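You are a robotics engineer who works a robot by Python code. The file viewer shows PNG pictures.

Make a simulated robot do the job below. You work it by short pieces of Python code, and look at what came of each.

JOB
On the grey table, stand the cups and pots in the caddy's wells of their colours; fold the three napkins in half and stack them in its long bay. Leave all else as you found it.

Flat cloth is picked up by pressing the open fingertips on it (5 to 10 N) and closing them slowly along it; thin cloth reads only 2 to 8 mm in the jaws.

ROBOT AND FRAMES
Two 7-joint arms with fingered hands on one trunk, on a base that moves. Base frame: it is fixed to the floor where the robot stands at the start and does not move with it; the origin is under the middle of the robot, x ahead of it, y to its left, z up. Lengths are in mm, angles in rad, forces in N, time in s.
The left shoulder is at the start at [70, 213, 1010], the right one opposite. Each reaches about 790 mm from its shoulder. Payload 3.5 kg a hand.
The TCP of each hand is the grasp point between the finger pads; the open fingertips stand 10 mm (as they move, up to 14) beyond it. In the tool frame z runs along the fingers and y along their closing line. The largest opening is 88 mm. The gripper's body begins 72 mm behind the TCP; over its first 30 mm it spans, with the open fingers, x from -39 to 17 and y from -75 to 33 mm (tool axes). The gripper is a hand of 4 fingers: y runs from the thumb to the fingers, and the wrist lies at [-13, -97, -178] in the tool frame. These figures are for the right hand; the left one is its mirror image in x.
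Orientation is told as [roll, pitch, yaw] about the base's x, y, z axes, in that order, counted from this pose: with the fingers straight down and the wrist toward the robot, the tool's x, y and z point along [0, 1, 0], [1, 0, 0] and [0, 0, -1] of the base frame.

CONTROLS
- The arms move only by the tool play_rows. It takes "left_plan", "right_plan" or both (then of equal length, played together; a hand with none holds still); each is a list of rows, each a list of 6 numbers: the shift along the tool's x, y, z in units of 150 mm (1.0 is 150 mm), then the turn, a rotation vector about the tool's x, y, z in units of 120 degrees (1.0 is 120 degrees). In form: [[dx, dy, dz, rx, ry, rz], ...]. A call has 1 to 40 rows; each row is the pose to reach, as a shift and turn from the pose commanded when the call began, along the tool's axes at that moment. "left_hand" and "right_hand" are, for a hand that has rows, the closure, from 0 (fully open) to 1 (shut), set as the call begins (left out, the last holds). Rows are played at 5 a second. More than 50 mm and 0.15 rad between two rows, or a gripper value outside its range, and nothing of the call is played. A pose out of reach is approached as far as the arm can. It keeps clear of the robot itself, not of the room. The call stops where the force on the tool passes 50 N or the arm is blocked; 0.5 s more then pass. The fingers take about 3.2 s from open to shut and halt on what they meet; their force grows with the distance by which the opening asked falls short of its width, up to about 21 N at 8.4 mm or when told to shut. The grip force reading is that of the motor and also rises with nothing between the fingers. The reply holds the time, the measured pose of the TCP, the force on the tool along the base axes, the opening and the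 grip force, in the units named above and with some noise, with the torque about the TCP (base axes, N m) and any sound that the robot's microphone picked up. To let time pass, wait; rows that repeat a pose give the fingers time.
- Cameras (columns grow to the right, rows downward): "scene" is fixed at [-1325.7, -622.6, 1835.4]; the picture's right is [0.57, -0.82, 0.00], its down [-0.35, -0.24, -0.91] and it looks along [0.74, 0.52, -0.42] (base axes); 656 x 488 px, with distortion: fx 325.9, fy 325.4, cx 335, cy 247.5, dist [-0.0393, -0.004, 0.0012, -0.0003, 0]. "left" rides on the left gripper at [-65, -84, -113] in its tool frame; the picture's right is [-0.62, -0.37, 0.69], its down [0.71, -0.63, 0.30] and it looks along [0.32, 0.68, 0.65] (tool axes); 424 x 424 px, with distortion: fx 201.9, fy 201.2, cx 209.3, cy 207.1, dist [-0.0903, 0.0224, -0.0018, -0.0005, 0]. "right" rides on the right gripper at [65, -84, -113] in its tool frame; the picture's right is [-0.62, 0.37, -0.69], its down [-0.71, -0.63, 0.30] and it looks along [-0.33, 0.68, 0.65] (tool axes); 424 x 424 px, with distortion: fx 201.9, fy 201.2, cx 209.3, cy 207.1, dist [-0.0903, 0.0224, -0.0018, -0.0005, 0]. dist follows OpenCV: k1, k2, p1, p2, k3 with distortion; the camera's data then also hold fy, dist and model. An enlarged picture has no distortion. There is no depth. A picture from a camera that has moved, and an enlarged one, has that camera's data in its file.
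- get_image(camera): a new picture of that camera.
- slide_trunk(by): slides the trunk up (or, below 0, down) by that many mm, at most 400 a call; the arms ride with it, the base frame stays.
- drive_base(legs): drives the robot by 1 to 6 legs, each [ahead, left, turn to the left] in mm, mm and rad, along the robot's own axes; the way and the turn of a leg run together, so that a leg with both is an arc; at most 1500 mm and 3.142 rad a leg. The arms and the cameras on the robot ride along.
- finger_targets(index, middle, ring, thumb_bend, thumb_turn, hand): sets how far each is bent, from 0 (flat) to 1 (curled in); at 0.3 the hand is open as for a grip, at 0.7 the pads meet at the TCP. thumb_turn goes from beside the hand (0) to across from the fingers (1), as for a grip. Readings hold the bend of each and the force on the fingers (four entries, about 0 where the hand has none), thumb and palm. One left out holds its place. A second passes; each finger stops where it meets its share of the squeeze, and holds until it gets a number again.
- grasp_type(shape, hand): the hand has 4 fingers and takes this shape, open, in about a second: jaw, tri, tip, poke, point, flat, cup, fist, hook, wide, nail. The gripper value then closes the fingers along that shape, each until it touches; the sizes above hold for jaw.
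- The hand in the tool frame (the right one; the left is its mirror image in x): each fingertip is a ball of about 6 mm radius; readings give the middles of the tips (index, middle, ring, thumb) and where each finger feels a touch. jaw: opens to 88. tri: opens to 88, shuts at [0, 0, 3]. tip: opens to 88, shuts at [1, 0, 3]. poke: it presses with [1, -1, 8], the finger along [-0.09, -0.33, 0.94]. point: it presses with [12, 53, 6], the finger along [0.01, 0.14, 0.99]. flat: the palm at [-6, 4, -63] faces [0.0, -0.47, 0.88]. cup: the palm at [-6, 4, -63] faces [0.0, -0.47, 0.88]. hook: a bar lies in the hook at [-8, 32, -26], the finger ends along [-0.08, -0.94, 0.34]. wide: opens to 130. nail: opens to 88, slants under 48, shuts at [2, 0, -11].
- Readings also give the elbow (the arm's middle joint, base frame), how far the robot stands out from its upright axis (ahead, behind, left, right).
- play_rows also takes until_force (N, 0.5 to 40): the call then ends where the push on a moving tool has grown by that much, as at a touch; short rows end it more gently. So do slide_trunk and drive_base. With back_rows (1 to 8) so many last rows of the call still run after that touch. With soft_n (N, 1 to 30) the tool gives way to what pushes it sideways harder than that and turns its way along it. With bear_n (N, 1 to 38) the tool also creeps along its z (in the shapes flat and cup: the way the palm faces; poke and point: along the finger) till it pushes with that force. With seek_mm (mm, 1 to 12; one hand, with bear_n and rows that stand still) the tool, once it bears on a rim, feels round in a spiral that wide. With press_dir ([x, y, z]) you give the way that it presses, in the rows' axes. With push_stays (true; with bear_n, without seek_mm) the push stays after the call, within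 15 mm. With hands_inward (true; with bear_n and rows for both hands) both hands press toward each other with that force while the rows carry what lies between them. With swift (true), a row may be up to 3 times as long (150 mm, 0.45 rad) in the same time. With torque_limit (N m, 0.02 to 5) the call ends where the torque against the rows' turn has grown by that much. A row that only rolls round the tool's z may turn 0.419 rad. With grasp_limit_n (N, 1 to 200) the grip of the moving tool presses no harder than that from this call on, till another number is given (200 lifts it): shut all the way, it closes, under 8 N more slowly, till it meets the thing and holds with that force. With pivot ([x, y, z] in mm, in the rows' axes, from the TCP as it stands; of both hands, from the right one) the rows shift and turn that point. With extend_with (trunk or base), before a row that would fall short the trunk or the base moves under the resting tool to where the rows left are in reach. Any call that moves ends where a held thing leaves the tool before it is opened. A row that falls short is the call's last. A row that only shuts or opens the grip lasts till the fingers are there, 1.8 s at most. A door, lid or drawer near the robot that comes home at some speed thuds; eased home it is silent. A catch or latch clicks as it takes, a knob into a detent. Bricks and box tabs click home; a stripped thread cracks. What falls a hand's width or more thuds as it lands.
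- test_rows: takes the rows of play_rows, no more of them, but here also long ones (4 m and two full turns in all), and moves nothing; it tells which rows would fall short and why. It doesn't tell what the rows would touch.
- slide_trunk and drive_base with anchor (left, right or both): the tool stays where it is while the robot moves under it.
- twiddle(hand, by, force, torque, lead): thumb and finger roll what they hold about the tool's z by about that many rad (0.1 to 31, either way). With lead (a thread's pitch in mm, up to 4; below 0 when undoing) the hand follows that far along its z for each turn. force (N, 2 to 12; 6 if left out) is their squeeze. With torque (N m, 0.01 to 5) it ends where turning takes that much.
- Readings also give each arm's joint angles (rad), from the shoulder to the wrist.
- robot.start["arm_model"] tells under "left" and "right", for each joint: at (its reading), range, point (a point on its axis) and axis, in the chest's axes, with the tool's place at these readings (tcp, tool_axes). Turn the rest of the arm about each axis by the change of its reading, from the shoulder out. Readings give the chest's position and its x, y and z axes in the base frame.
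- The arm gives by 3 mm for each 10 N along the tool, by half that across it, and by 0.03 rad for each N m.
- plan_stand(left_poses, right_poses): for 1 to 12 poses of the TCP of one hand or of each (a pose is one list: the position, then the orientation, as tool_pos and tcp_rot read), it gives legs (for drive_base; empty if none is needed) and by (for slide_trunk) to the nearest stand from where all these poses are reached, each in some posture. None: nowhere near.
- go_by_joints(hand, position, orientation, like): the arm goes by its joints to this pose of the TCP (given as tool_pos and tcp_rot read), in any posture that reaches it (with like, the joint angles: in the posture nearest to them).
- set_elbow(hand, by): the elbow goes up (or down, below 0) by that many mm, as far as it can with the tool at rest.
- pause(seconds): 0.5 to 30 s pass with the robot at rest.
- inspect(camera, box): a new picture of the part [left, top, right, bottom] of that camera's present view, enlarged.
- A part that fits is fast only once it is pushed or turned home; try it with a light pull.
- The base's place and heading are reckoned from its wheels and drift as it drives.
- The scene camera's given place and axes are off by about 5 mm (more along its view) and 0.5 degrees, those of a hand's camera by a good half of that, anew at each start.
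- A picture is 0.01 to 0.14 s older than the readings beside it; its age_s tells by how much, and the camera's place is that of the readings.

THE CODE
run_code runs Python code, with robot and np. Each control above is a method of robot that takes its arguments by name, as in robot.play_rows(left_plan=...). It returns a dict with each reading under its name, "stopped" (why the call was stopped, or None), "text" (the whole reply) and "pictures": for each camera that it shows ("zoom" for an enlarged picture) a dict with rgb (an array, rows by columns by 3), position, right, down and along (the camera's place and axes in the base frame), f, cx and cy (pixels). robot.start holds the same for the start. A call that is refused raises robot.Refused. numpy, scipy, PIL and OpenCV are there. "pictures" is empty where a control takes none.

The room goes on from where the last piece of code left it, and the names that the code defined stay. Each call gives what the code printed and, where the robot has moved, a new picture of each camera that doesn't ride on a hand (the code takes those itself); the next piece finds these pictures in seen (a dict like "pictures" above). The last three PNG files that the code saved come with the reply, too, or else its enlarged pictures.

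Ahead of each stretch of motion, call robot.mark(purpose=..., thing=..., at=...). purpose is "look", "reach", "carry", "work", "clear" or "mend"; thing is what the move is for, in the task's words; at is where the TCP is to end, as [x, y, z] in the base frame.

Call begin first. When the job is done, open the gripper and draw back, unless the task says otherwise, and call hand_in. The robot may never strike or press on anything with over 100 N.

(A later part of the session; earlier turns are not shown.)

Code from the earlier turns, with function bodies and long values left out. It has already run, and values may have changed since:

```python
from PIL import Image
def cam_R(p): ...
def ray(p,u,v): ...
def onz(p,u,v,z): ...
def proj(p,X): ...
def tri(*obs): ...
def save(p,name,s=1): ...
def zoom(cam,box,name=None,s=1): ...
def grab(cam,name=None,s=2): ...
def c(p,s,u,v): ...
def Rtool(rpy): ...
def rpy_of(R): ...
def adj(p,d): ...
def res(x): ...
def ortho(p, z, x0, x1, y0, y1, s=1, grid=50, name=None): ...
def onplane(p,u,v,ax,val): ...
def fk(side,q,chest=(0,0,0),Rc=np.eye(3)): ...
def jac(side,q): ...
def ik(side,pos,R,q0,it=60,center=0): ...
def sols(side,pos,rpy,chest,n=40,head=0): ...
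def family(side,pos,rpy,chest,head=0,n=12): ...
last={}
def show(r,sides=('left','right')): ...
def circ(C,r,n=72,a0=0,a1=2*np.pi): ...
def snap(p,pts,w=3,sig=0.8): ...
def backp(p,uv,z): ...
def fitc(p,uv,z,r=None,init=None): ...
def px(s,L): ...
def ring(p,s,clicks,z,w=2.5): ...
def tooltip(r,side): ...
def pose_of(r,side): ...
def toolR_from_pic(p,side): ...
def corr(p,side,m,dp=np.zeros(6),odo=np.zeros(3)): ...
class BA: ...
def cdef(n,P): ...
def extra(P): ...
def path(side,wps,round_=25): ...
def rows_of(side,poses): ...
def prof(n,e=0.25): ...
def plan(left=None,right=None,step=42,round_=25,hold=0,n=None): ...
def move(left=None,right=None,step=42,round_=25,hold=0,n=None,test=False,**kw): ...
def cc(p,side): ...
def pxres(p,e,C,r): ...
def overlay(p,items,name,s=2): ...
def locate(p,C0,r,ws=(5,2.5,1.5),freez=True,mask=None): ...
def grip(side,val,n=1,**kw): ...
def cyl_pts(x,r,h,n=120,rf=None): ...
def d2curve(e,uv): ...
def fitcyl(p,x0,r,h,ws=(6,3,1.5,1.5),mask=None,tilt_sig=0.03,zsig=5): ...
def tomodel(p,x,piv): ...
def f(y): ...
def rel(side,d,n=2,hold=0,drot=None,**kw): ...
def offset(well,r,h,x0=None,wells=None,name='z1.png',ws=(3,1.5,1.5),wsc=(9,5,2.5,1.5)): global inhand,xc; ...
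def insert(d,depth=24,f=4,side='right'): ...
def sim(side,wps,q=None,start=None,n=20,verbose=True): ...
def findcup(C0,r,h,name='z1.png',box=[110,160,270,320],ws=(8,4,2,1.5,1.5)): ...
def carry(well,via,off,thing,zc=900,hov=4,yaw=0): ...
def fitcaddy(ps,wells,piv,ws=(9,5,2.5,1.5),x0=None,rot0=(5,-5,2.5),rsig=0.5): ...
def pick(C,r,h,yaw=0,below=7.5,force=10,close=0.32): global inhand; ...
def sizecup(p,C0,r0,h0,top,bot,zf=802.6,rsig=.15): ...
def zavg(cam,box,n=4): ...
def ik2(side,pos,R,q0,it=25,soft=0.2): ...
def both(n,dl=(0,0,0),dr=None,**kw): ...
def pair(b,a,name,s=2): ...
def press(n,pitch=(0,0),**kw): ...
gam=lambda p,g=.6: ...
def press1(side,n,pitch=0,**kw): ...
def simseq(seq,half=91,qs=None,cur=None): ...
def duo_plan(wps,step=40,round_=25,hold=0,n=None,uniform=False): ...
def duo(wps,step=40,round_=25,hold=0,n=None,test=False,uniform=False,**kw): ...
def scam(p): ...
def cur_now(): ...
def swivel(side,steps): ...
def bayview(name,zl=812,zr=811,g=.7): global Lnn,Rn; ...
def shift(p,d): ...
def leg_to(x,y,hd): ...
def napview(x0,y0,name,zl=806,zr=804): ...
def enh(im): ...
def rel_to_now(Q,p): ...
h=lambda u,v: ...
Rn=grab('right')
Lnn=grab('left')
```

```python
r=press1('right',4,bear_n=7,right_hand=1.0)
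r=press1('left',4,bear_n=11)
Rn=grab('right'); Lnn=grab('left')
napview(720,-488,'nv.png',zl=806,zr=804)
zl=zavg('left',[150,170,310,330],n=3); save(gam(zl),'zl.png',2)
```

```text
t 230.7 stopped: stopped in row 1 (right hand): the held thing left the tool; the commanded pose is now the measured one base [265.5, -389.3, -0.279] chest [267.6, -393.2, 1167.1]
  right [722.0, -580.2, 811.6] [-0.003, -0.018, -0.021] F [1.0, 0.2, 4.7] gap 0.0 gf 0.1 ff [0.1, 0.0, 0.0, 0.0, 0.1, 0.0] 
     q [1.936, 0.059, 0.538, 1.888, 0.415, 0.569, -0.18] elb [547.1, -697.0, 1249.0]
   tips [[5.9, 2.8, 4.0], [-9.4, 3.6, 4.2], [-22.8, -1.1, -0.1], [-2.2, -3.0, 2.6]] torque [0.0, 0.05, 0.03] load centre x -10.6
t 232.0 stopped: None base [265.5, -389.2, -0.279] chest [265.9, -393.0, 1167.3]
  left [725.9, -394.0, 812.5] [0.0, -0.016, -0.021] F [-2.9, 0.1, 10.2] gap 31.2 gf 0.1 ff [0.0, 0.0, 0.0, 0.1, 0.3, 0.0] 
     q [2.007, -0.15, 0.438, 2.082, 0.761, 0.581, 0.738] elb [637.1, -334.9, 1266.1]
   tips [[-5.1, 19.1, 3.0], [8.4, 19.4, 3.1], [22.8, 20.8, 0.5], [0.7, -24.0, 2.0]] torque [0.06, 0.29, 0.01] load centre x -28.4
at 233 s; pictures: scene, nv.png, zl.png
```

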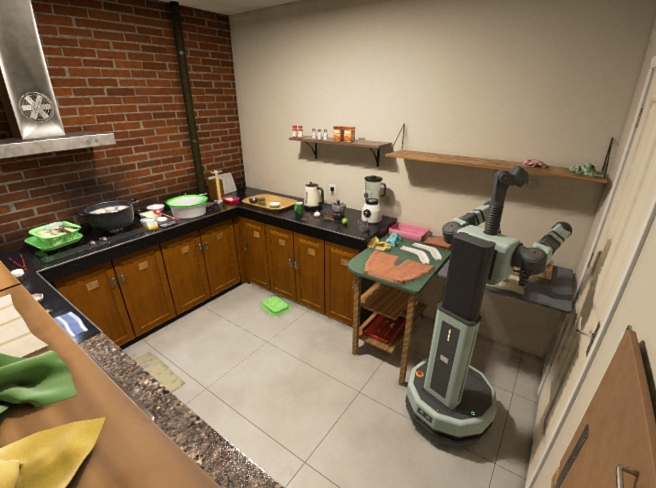

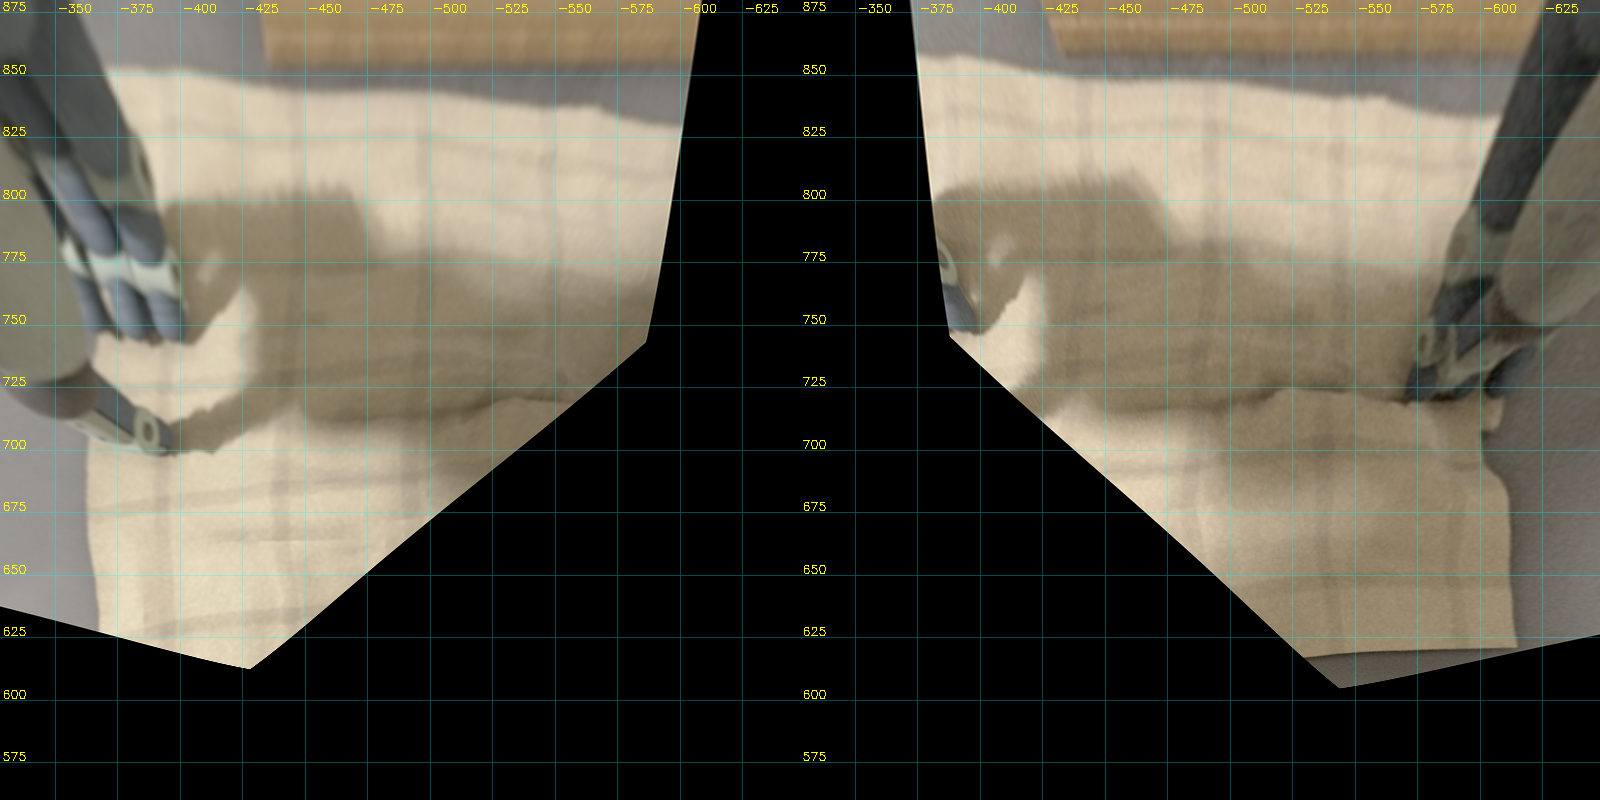

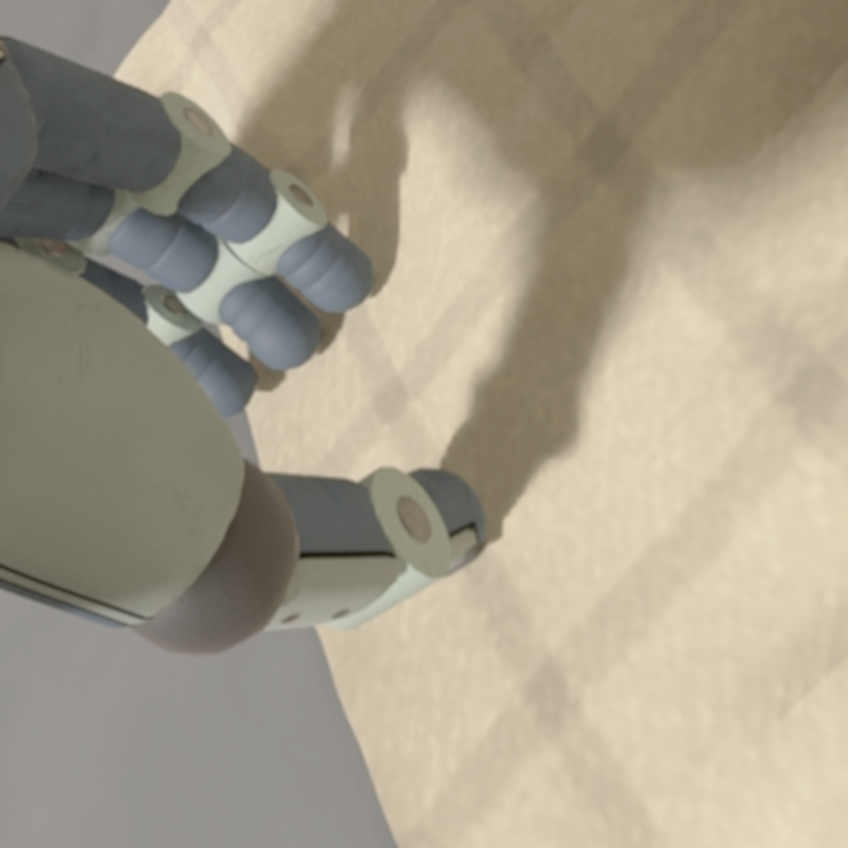

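```python
robot.mark(purpose='mend',thing='cream napkin',at=[726,-580,818])
move(left=[((726,-394,830),(0,-0.016,-0.02))],right=[((725,-579,843),(0,-0.012,-0.02))],n=4)
move(left=[((727,-394,832),(0,-0.016,-0.02))],right=[((726,-578,842),(0,-0.012,-0.02))],n=6,left_hand=0.42,right_hand=0.3)
print(last['left_fingertips'],last['right_fingertips'])
Rn=grab('right'); Lnn=grab('left')
napview(720,-488,'nv.png',zl=806,zr=804)
zr=zavg('right',[110,160,290,340],n=3); save(gam(zr),'zr.png',2)
```

```text
t 234.6 stopped: None base [265.5, -389.3, -0.279] chest [267.9, -393.5, 1167.3]
  left [728.0, -394.4, 827.3] [0.002, -0.021, -0.019] F [0.0, -0.4, 0.3] gap 27.6 gf 0.0 ff [0.0, 0.0, 0.0, 0.0, 0.0, 0.0] 
     q [2.056, -0.145, 0.456, 2.115, 0.771, 0.562, 0.747] elb [633.1, -333.0, 1279.9]
  right [724.6, -579.3, 841.0] [-0.001, -0.007, -0.019] F [0.1, -0.4, 0.3] gap 0.0 gf 2.9 ff [0.1, 0.0, 0.0, 0.0, 0.1, 0.0] 
     q [2.023, 0.075, 0.565, 1.929, 0.449, 0.499, -0.155] elb [537.0, -698.0, 1275.1]
t 236.9 stopped: None base [265.5, -389.3, -0.279] chest [267.8, -393.4, 1167.3]
  left [726.6, -393.7, 831.0] [0.0, -0.021, -0.019] F [-0.1, -0.2, -0.2] gap 50.4 gf 0.1 ff [0.1, 0.0, 0.0, 0.0, 0.0, 0.0] 
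     q [2.07, -0.143, 0.461, 2.128, 0.773, 0.559, 0.75] elb [631.9, -331.9, 1282.9]
  right [725.9, -578.3, 841.8] [-0.001, -0.007, -0.019] F [0.2, -0.5, 0.3] gap 67.2 gf 0.0 ff [0.0, 0.0, 0.0, 0.1, 0.0, 0.0] 
     q [2.023, 0.072, 0.569, 1.925, 0.45, 0.497, -0.152] elb [538.1, -696.8, 1274.9]
[[-4.6, 31.1, 2.5], [9.0, 30.2, 2.7], [22.5, 32.5, 1.7], [0.2, -32.0, 3.1]] [[4.8, 36.3, 5.8], [-9.6, 37.5, 3.6], [-22.9, 37.9, -0.3], [-0.8, -37.6, 1.8]]
at 237 s; pictures: scene, nv.png, zr.png
```

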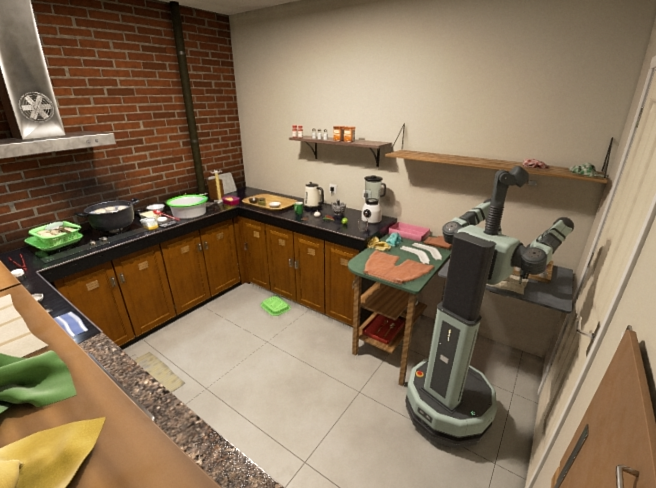

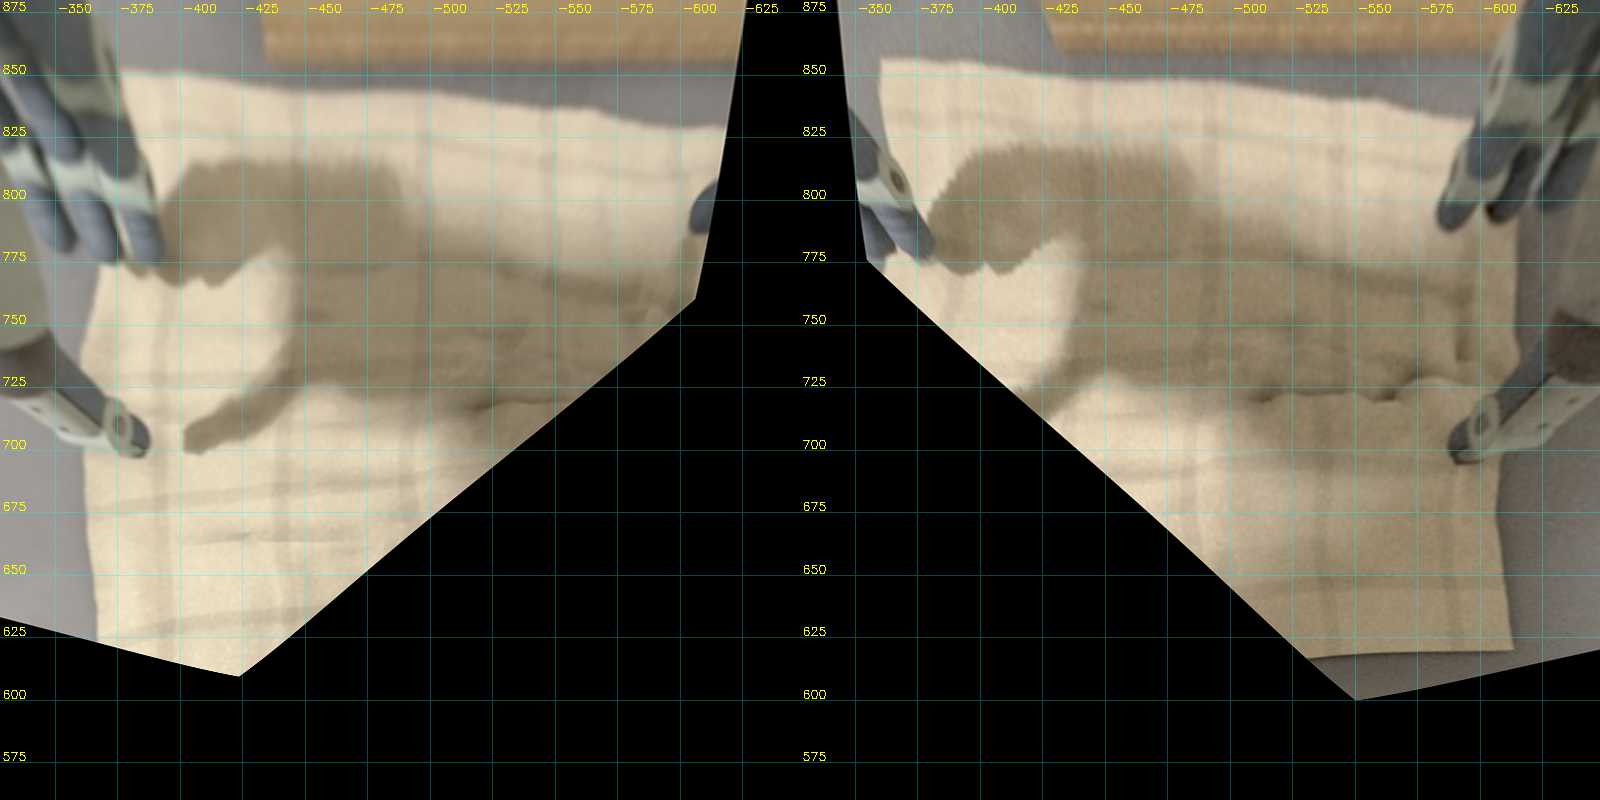

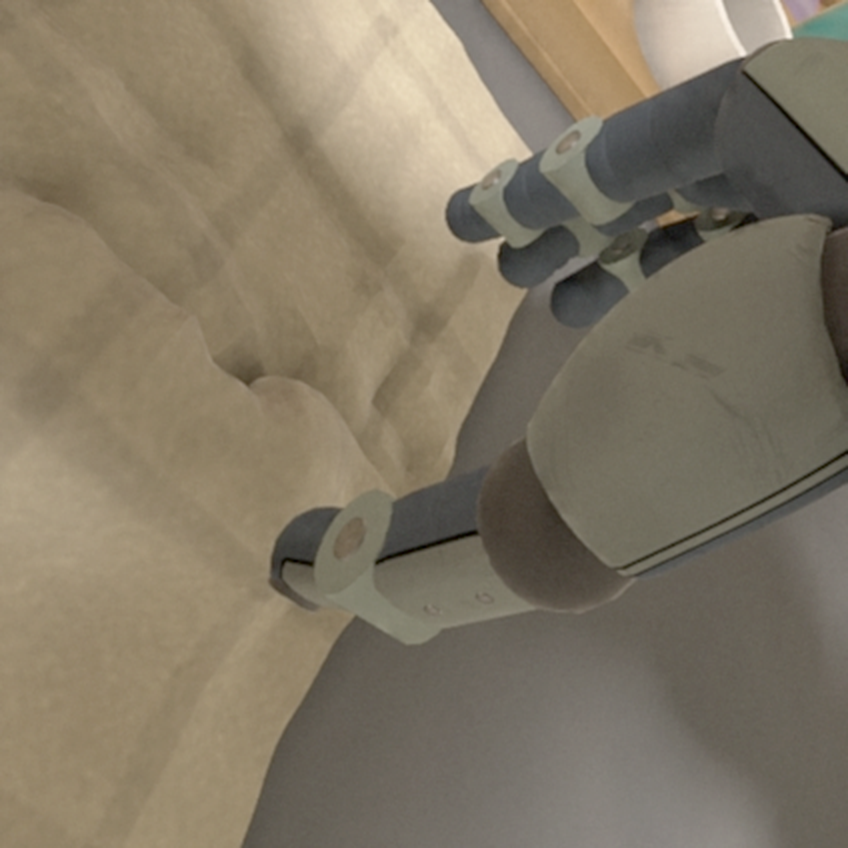

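```python
move(right=[((728,-578,818),(0,-0.012,-0.02))],n=5,right_hand=0.5)
r=press1('right',6,bear_n=8)
Rn=grab('right'); Lnn=grab('left')
napview(720,-488,'nv.png',zl=806,zr=804)
```

```text
t 238.4 stopped: None base [265.5, -389.3, -0.279] chest [267.8, -393.3, 1167.3]
  right [728.4, -578.0, 818.0] [-0.003, -0.018, -0.019] F [-0.2, 0.0, 0.2] gap 43.0 gf 0.2 ff [0.0, 0.0, 0.0, 0.1, 0.0, 0.1] 
     q [1.951, 0.052, 0.545, 1.876, 0.421, 0.541, -0.173] elb [546.1, -693.8, 1254.0]
t 240.2 stopped: None base [265.5, -389.3, -0.279] chest [267.1, -393.3, 1167.0]
  right [728.8, -577.1, 811.0] [-0.002, -0.016, -0.021] F [0.1, -0.5, 7.4] gap 44.2 gf 0.0 ff [0.0, 0.0, 0.0, 0.0, 0.0, 0.1] 
     q [1.93, 0.045, 0.538, 1.857, 0.41, 0.543, -0.18] elb [548.0, -693.1, 1247.9]
   tips [[5.1, 27.9, 2.8], [-9.6, 27.4, 2.7], [-23.1, 28.3, 0.1], [-0.1, -29.1, 2.7]] torque [0.04, 0.22, 0.01] load centre x -29.7
at 240 s; pictures: scene, nv.png
```

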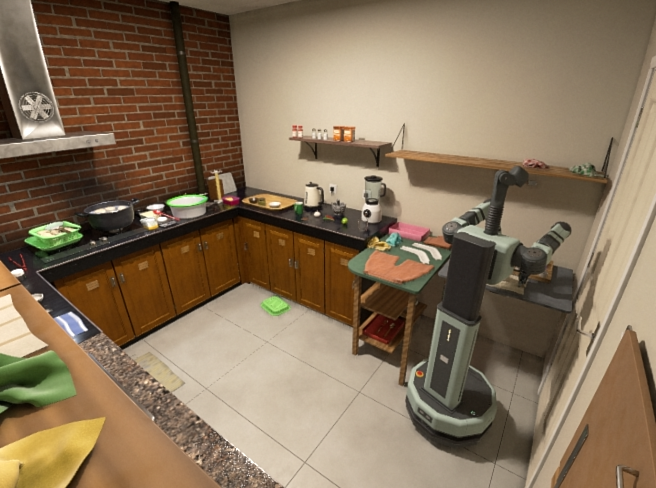

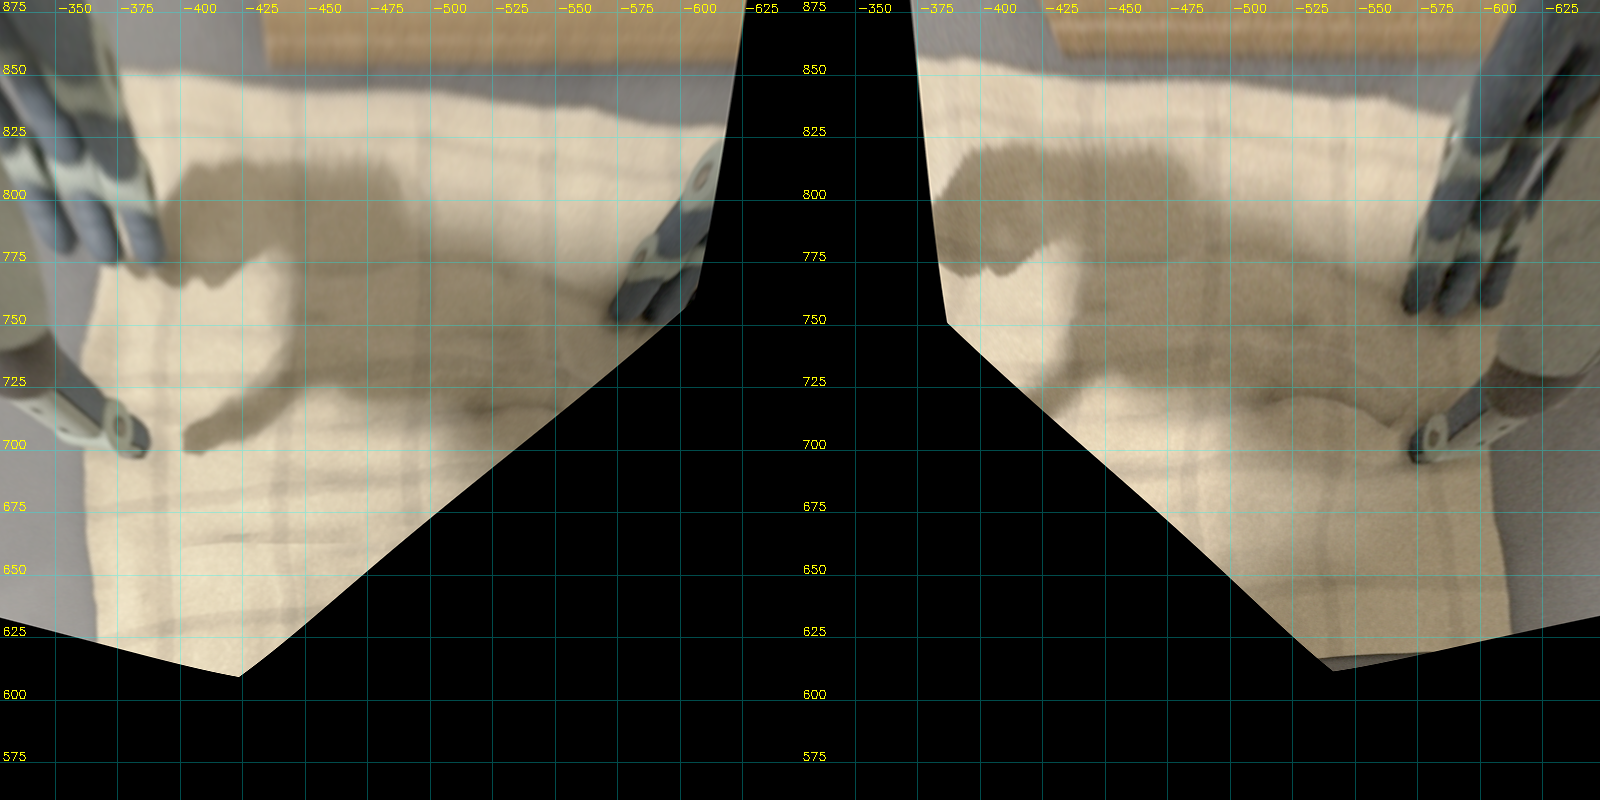

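```python
r=press1('right',2,pitch=0.007,bear_n=8)
z0=zavg('right',[110,160,290,340],n=3)
r=press1('right',5,bear_n=8,right_hand=0.68,grasp_limit_n=10)
Rn=grab('right'); Lnn=grab('left')
napview(720,-488,'nv.png',zl=806,zr=804)
zr=zavg('right',[110,160,290,340],n=3); zl=zavg('left',[324,0,424,100],n=3)
Image.fromarray(np.hstack([gam(z0)['rgb'],gam(zr)['rgb'],gam(zl)['rgb']])).resize((1908,636),Image.LANCZOS).save('zr.png')
```

```text
t 241.1 stopped: None base [265.5, -389.3, -0.279] chest [266.4, -392.9, 1167.2]
  right [728.7, -577.1, 811.4] [0.0, -0.015, -0.021] F [-0.4, -0.8, 10.5] gap 44.6 gf 0.1 ff [0.0, 0.0, 0.0, 0.1, 0.0, 0.0] 
     q [1.93, 0.045, 0.538, 1.855, 0.41, 0.541, -0.18] elb [548.0, -693.1, 1247.9]
   tips [[5.1, 27.9, 2.8], [-9.1, 27.8, 3.8], [-23.1, 28.3, 0.1], [-0.3, -28.8, 2.3]] torque [0.05, 0.28, 0.03] load centre x -26.7
t 243.4 stopped: None base [265.6, -389.3, -0.279] chest [267.3, -392.9, 1167.2]
  right [732.0, -577.1, 810.4] [0.0, -0.025, -0.023] F [4.2, -0.2, 9.1] gap 21.4 gf 0.5 ff [0.0, 0.0, 0.0, 0.0, 0.1, 0.0] 
     q [1.925, 0.045, 0.536, 1.848, 0.403, 0.55, -0.183] elb [549.1, -692.1, 1245.8]
   tips [[5.2, 12.0, 2.9], [-10.1, 16.0, 3.1], [-22.5, 10.4, 1.3], [-0.1, -15.6, 1.6]] torque [-0.04, -0.07, 0.05] load centre x 7.7
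at 244 s; pictures: scene, nv.png, zr.png
```

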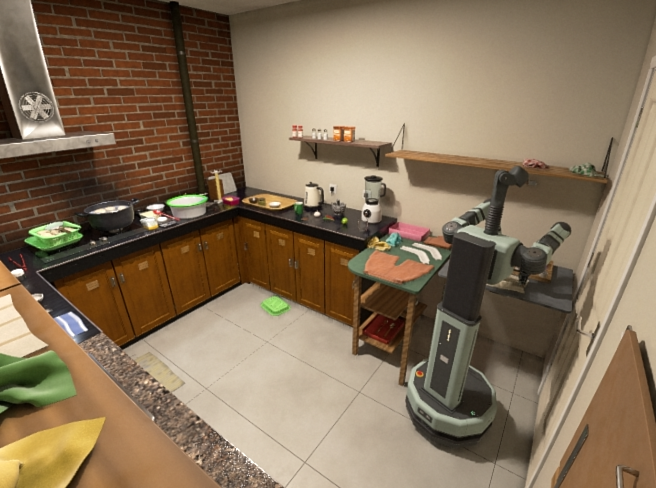

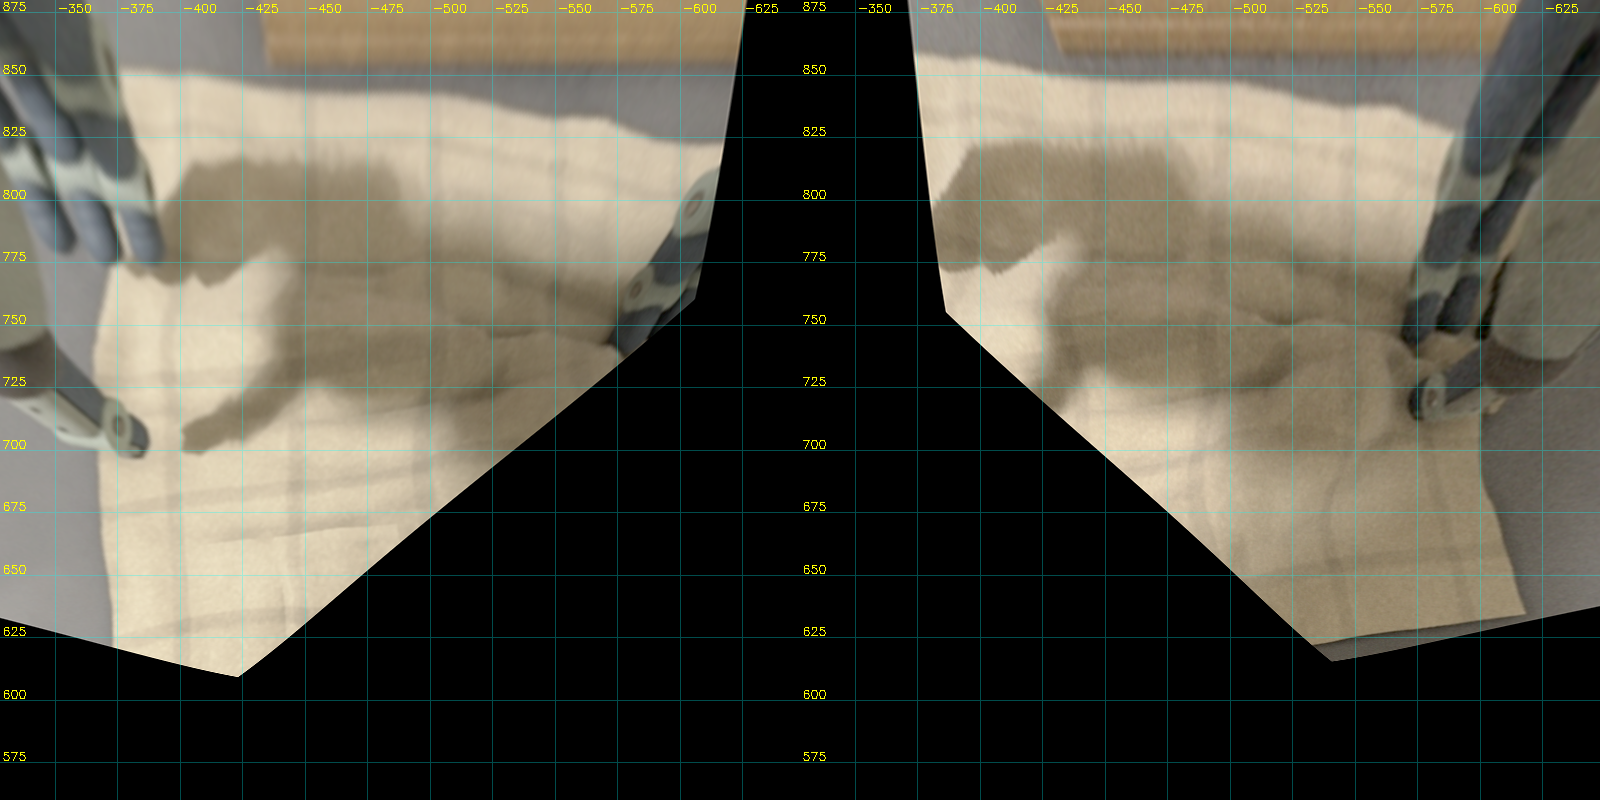

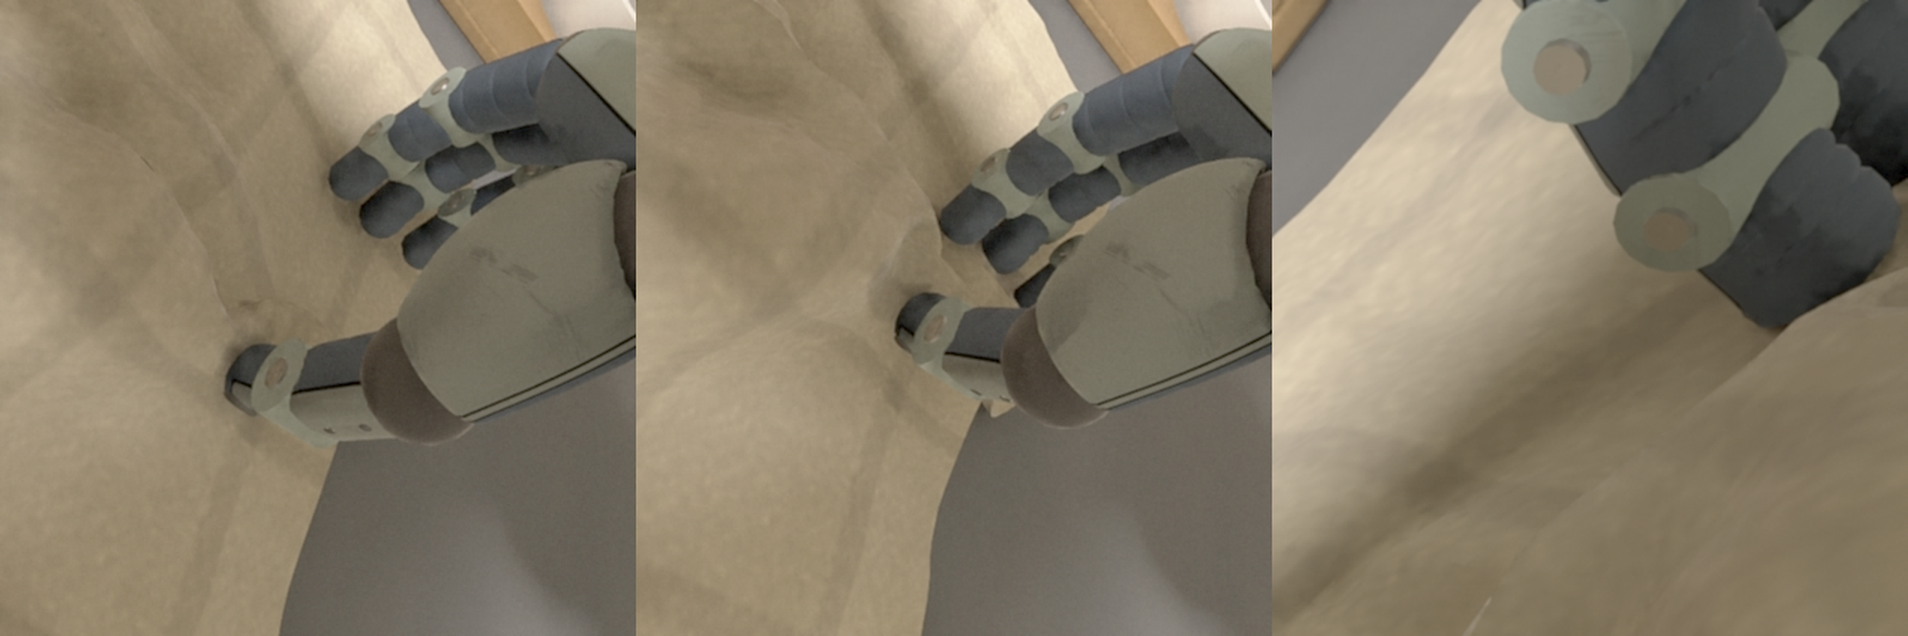

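```python
def enh(p,lo=2,hi=99):
    g=p['rgb'].astype(float); m=(g[...,0]-g[...,2])>12; L=g.mean(2); a,b=np.percentile(L[m],[lo,hi])
    return np.clip((g-a*.9)/(b-a*.9)*235+10,0,255).astype(np.uint8)
z1=zavg('right',[155,195,245,285],n=10); z2=zavg('right',[60,120,240,300],n=8); z3=zavg('left',[284,0,424,140],n=8)
Image.fromarray(np.hstack([enh(z1),enh(z2)])).resize((1696,848),Image.LANCZOS).save('zr.png')
Image.fromarray(enh(z3)).resize((848,848),Image.LANCZOS).save('zl.png')
```

```text
at 244 s; pictures: zr.png, zl.png
```

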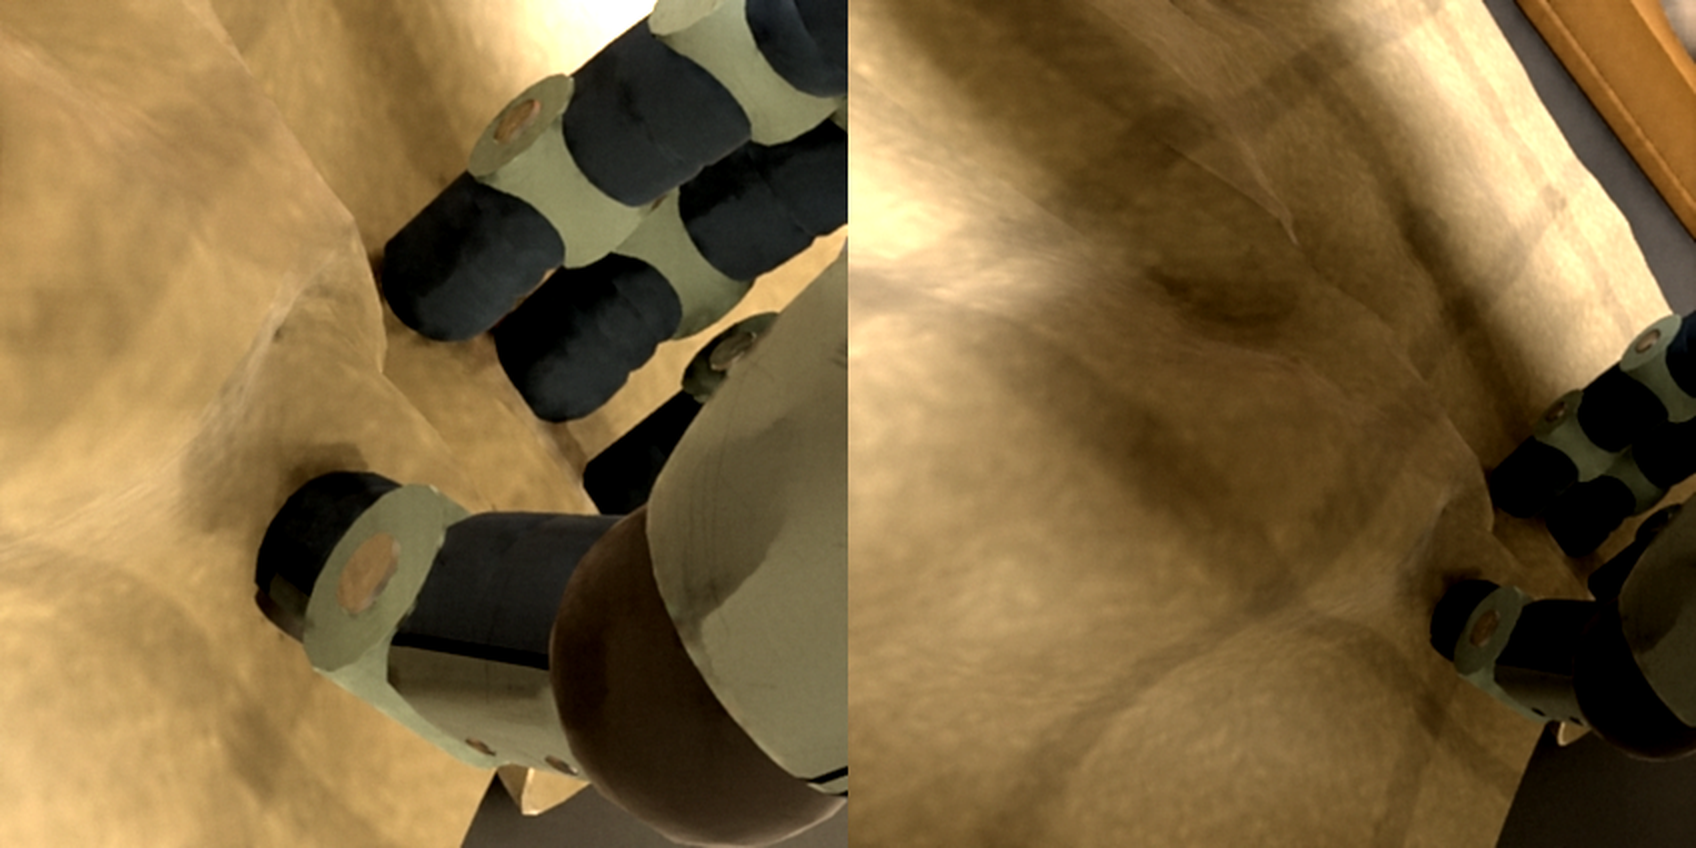

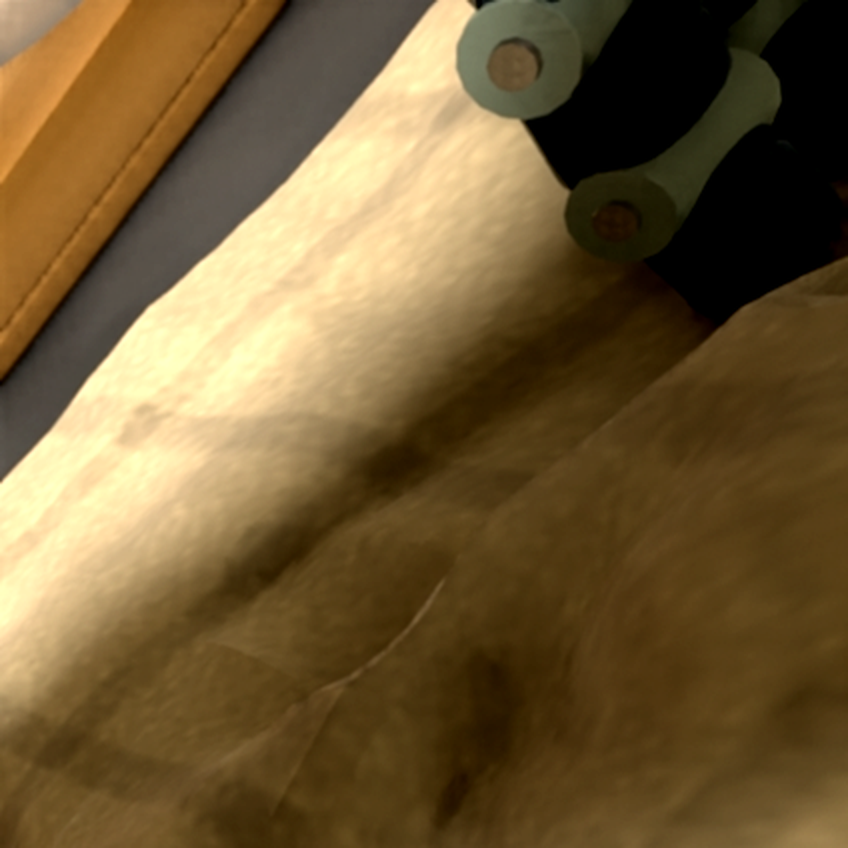

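```python
move(left=[((727,-400,820),(0,-0.017,-0.02))],n=3)
r=press1('left',6,bear_n=11)
Lnn=grab('left'); Rn=grab('right')
napview(720,-488,'nv.png',zl=806,zr=804)
```

```text
t 244.5 stopped: None base [265.5, -389.3, -0.279] chest [267.3, -392.9, 1167.2]
  left [726.7, -399.8, 820.3] [-0.005, -0.014, -0.019] F [0.0, -0.2, 0.1] gap 50.4 gf 0.1 ff [0.1, 0.0, 0.0, 0.0, 0.1, 0.0] 
     q [2.033, -0.154, 0.457, 2.089, 0.764, 0.557, 0.744] elb [634.2, -335.9, 1274.2]
t 246.0 stopped: None base [265.5, -389.3, -0.279] chest [266.2, -392.9, 1167.3]
  left [727.5, -400.1, 812.6] [-0.005, -0.012, -0.019] F [-0.1, 0.3, 11.4] gap 50.9 gf 0.0 ff [0.1, 0.1, 0.0, 0.0, 0.0, 0.1] 
     q [2.005, -0.155, 0.445, 2.065, 0.756, 0.565, 0.733] elb [637.0, -337.1, 1266.0]
   tips [[-4.6, 31.1, 2.5], [9.0, 30.2, 2.7], [22.5, 32.5, 1.7], [0.6, -32.8, 1.2]] torque [0.08, 0.07, 0.02] load centre x -6.1
at 246 s; pictures: scene, nv.png
```

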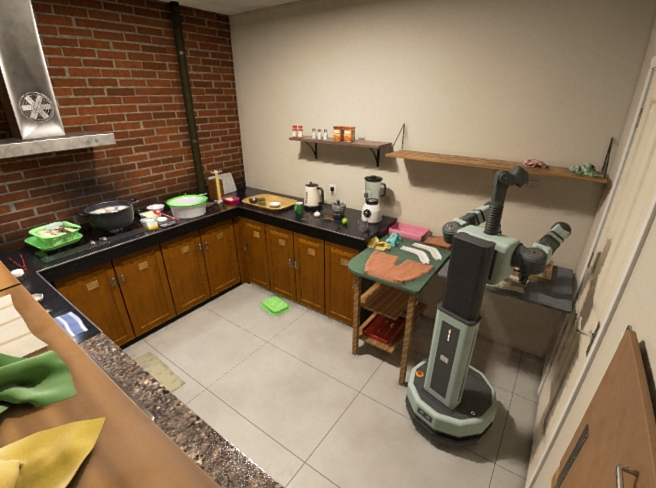

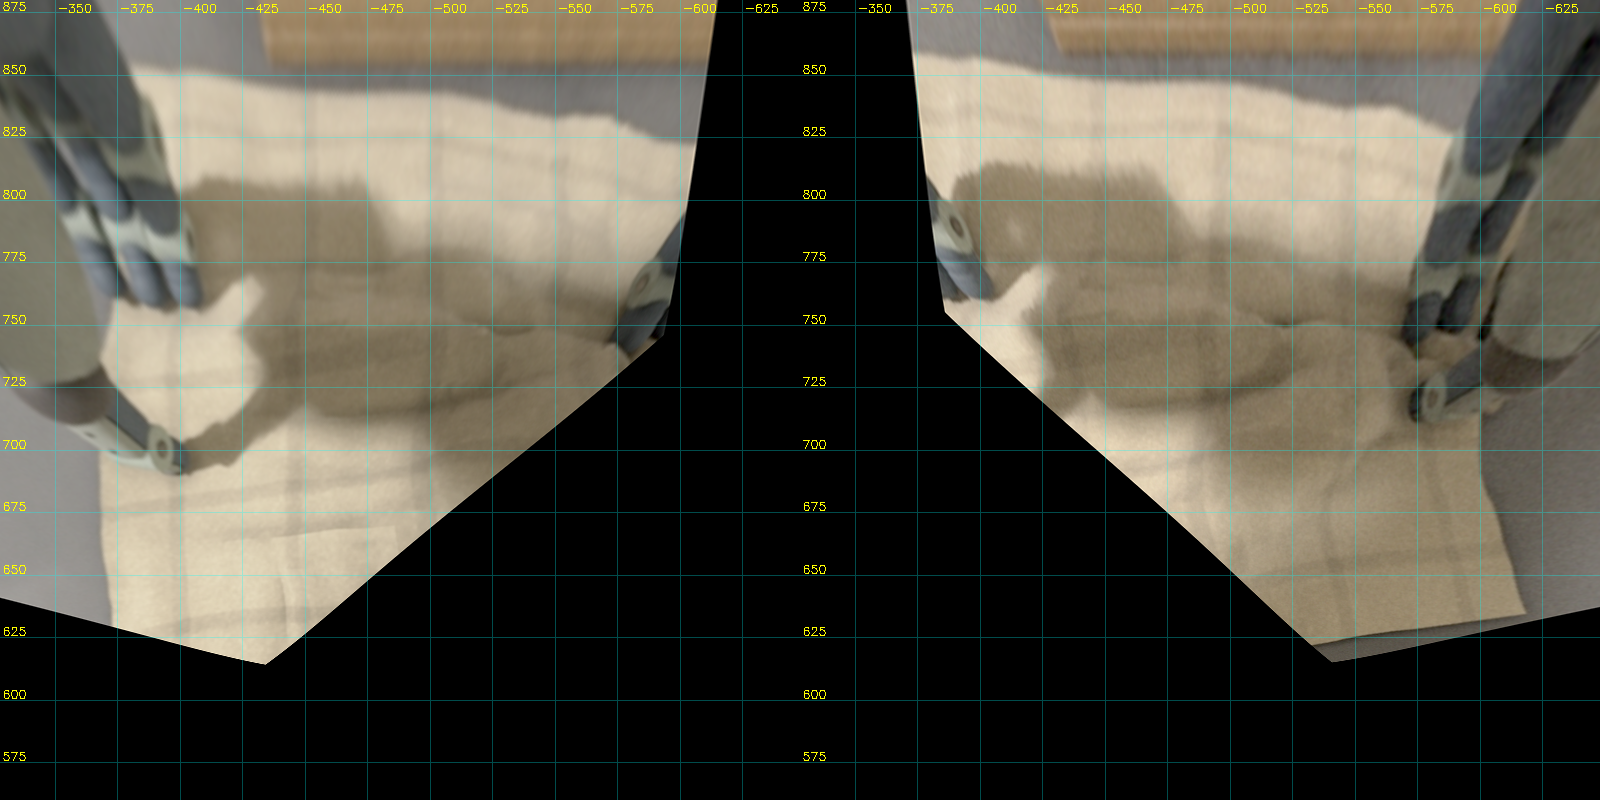

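```python
r=press1('left',7,bear_n=11,left_hand=0.72,grasp_limit_n=12)
Lnn=grab('left'); Rn=grab('right')
napview(720,-488,'nv.png',zl=806,zr=804)
z1=zavg('left',[160,180,280,300],n=6); z2=zavg('right',[145,185,265,305],n=6)
Image.fromarray(np.hstack([enh(z1),enh(z2)])).resize((1696,848),Image.LANCZOS).save('zr.png')
```

```text
t 248.5 stopped: None base [265.6, -389.3, -0.279] chest [267.0, -392.8, 1167.4]
  left [732.0, -400.4, 811.6] [-0.004, -0.031, -0.021] F [5.8, 0.8, 12.9] gap 18.5 gf 1.2 ff [0.0, 0.0, 0.0, 0.1, 0.0, 0.0] 
     q [1.998, -0.166, 0.442, 2.056, 0.771, 0.578, 0.745] elb [636.0, -340.0, 1263.1]
   tips [[-5.7, 7.5, 1.6], [9.6, 19.6, 2.9], [23.4, 6.8, 0.0], [-1.7, -11.2, 0.5]] torque [0.13, -0.19, 0.02] load centre x 14.7
at 249 s; pictures: scene, nv.png, zr.png
```

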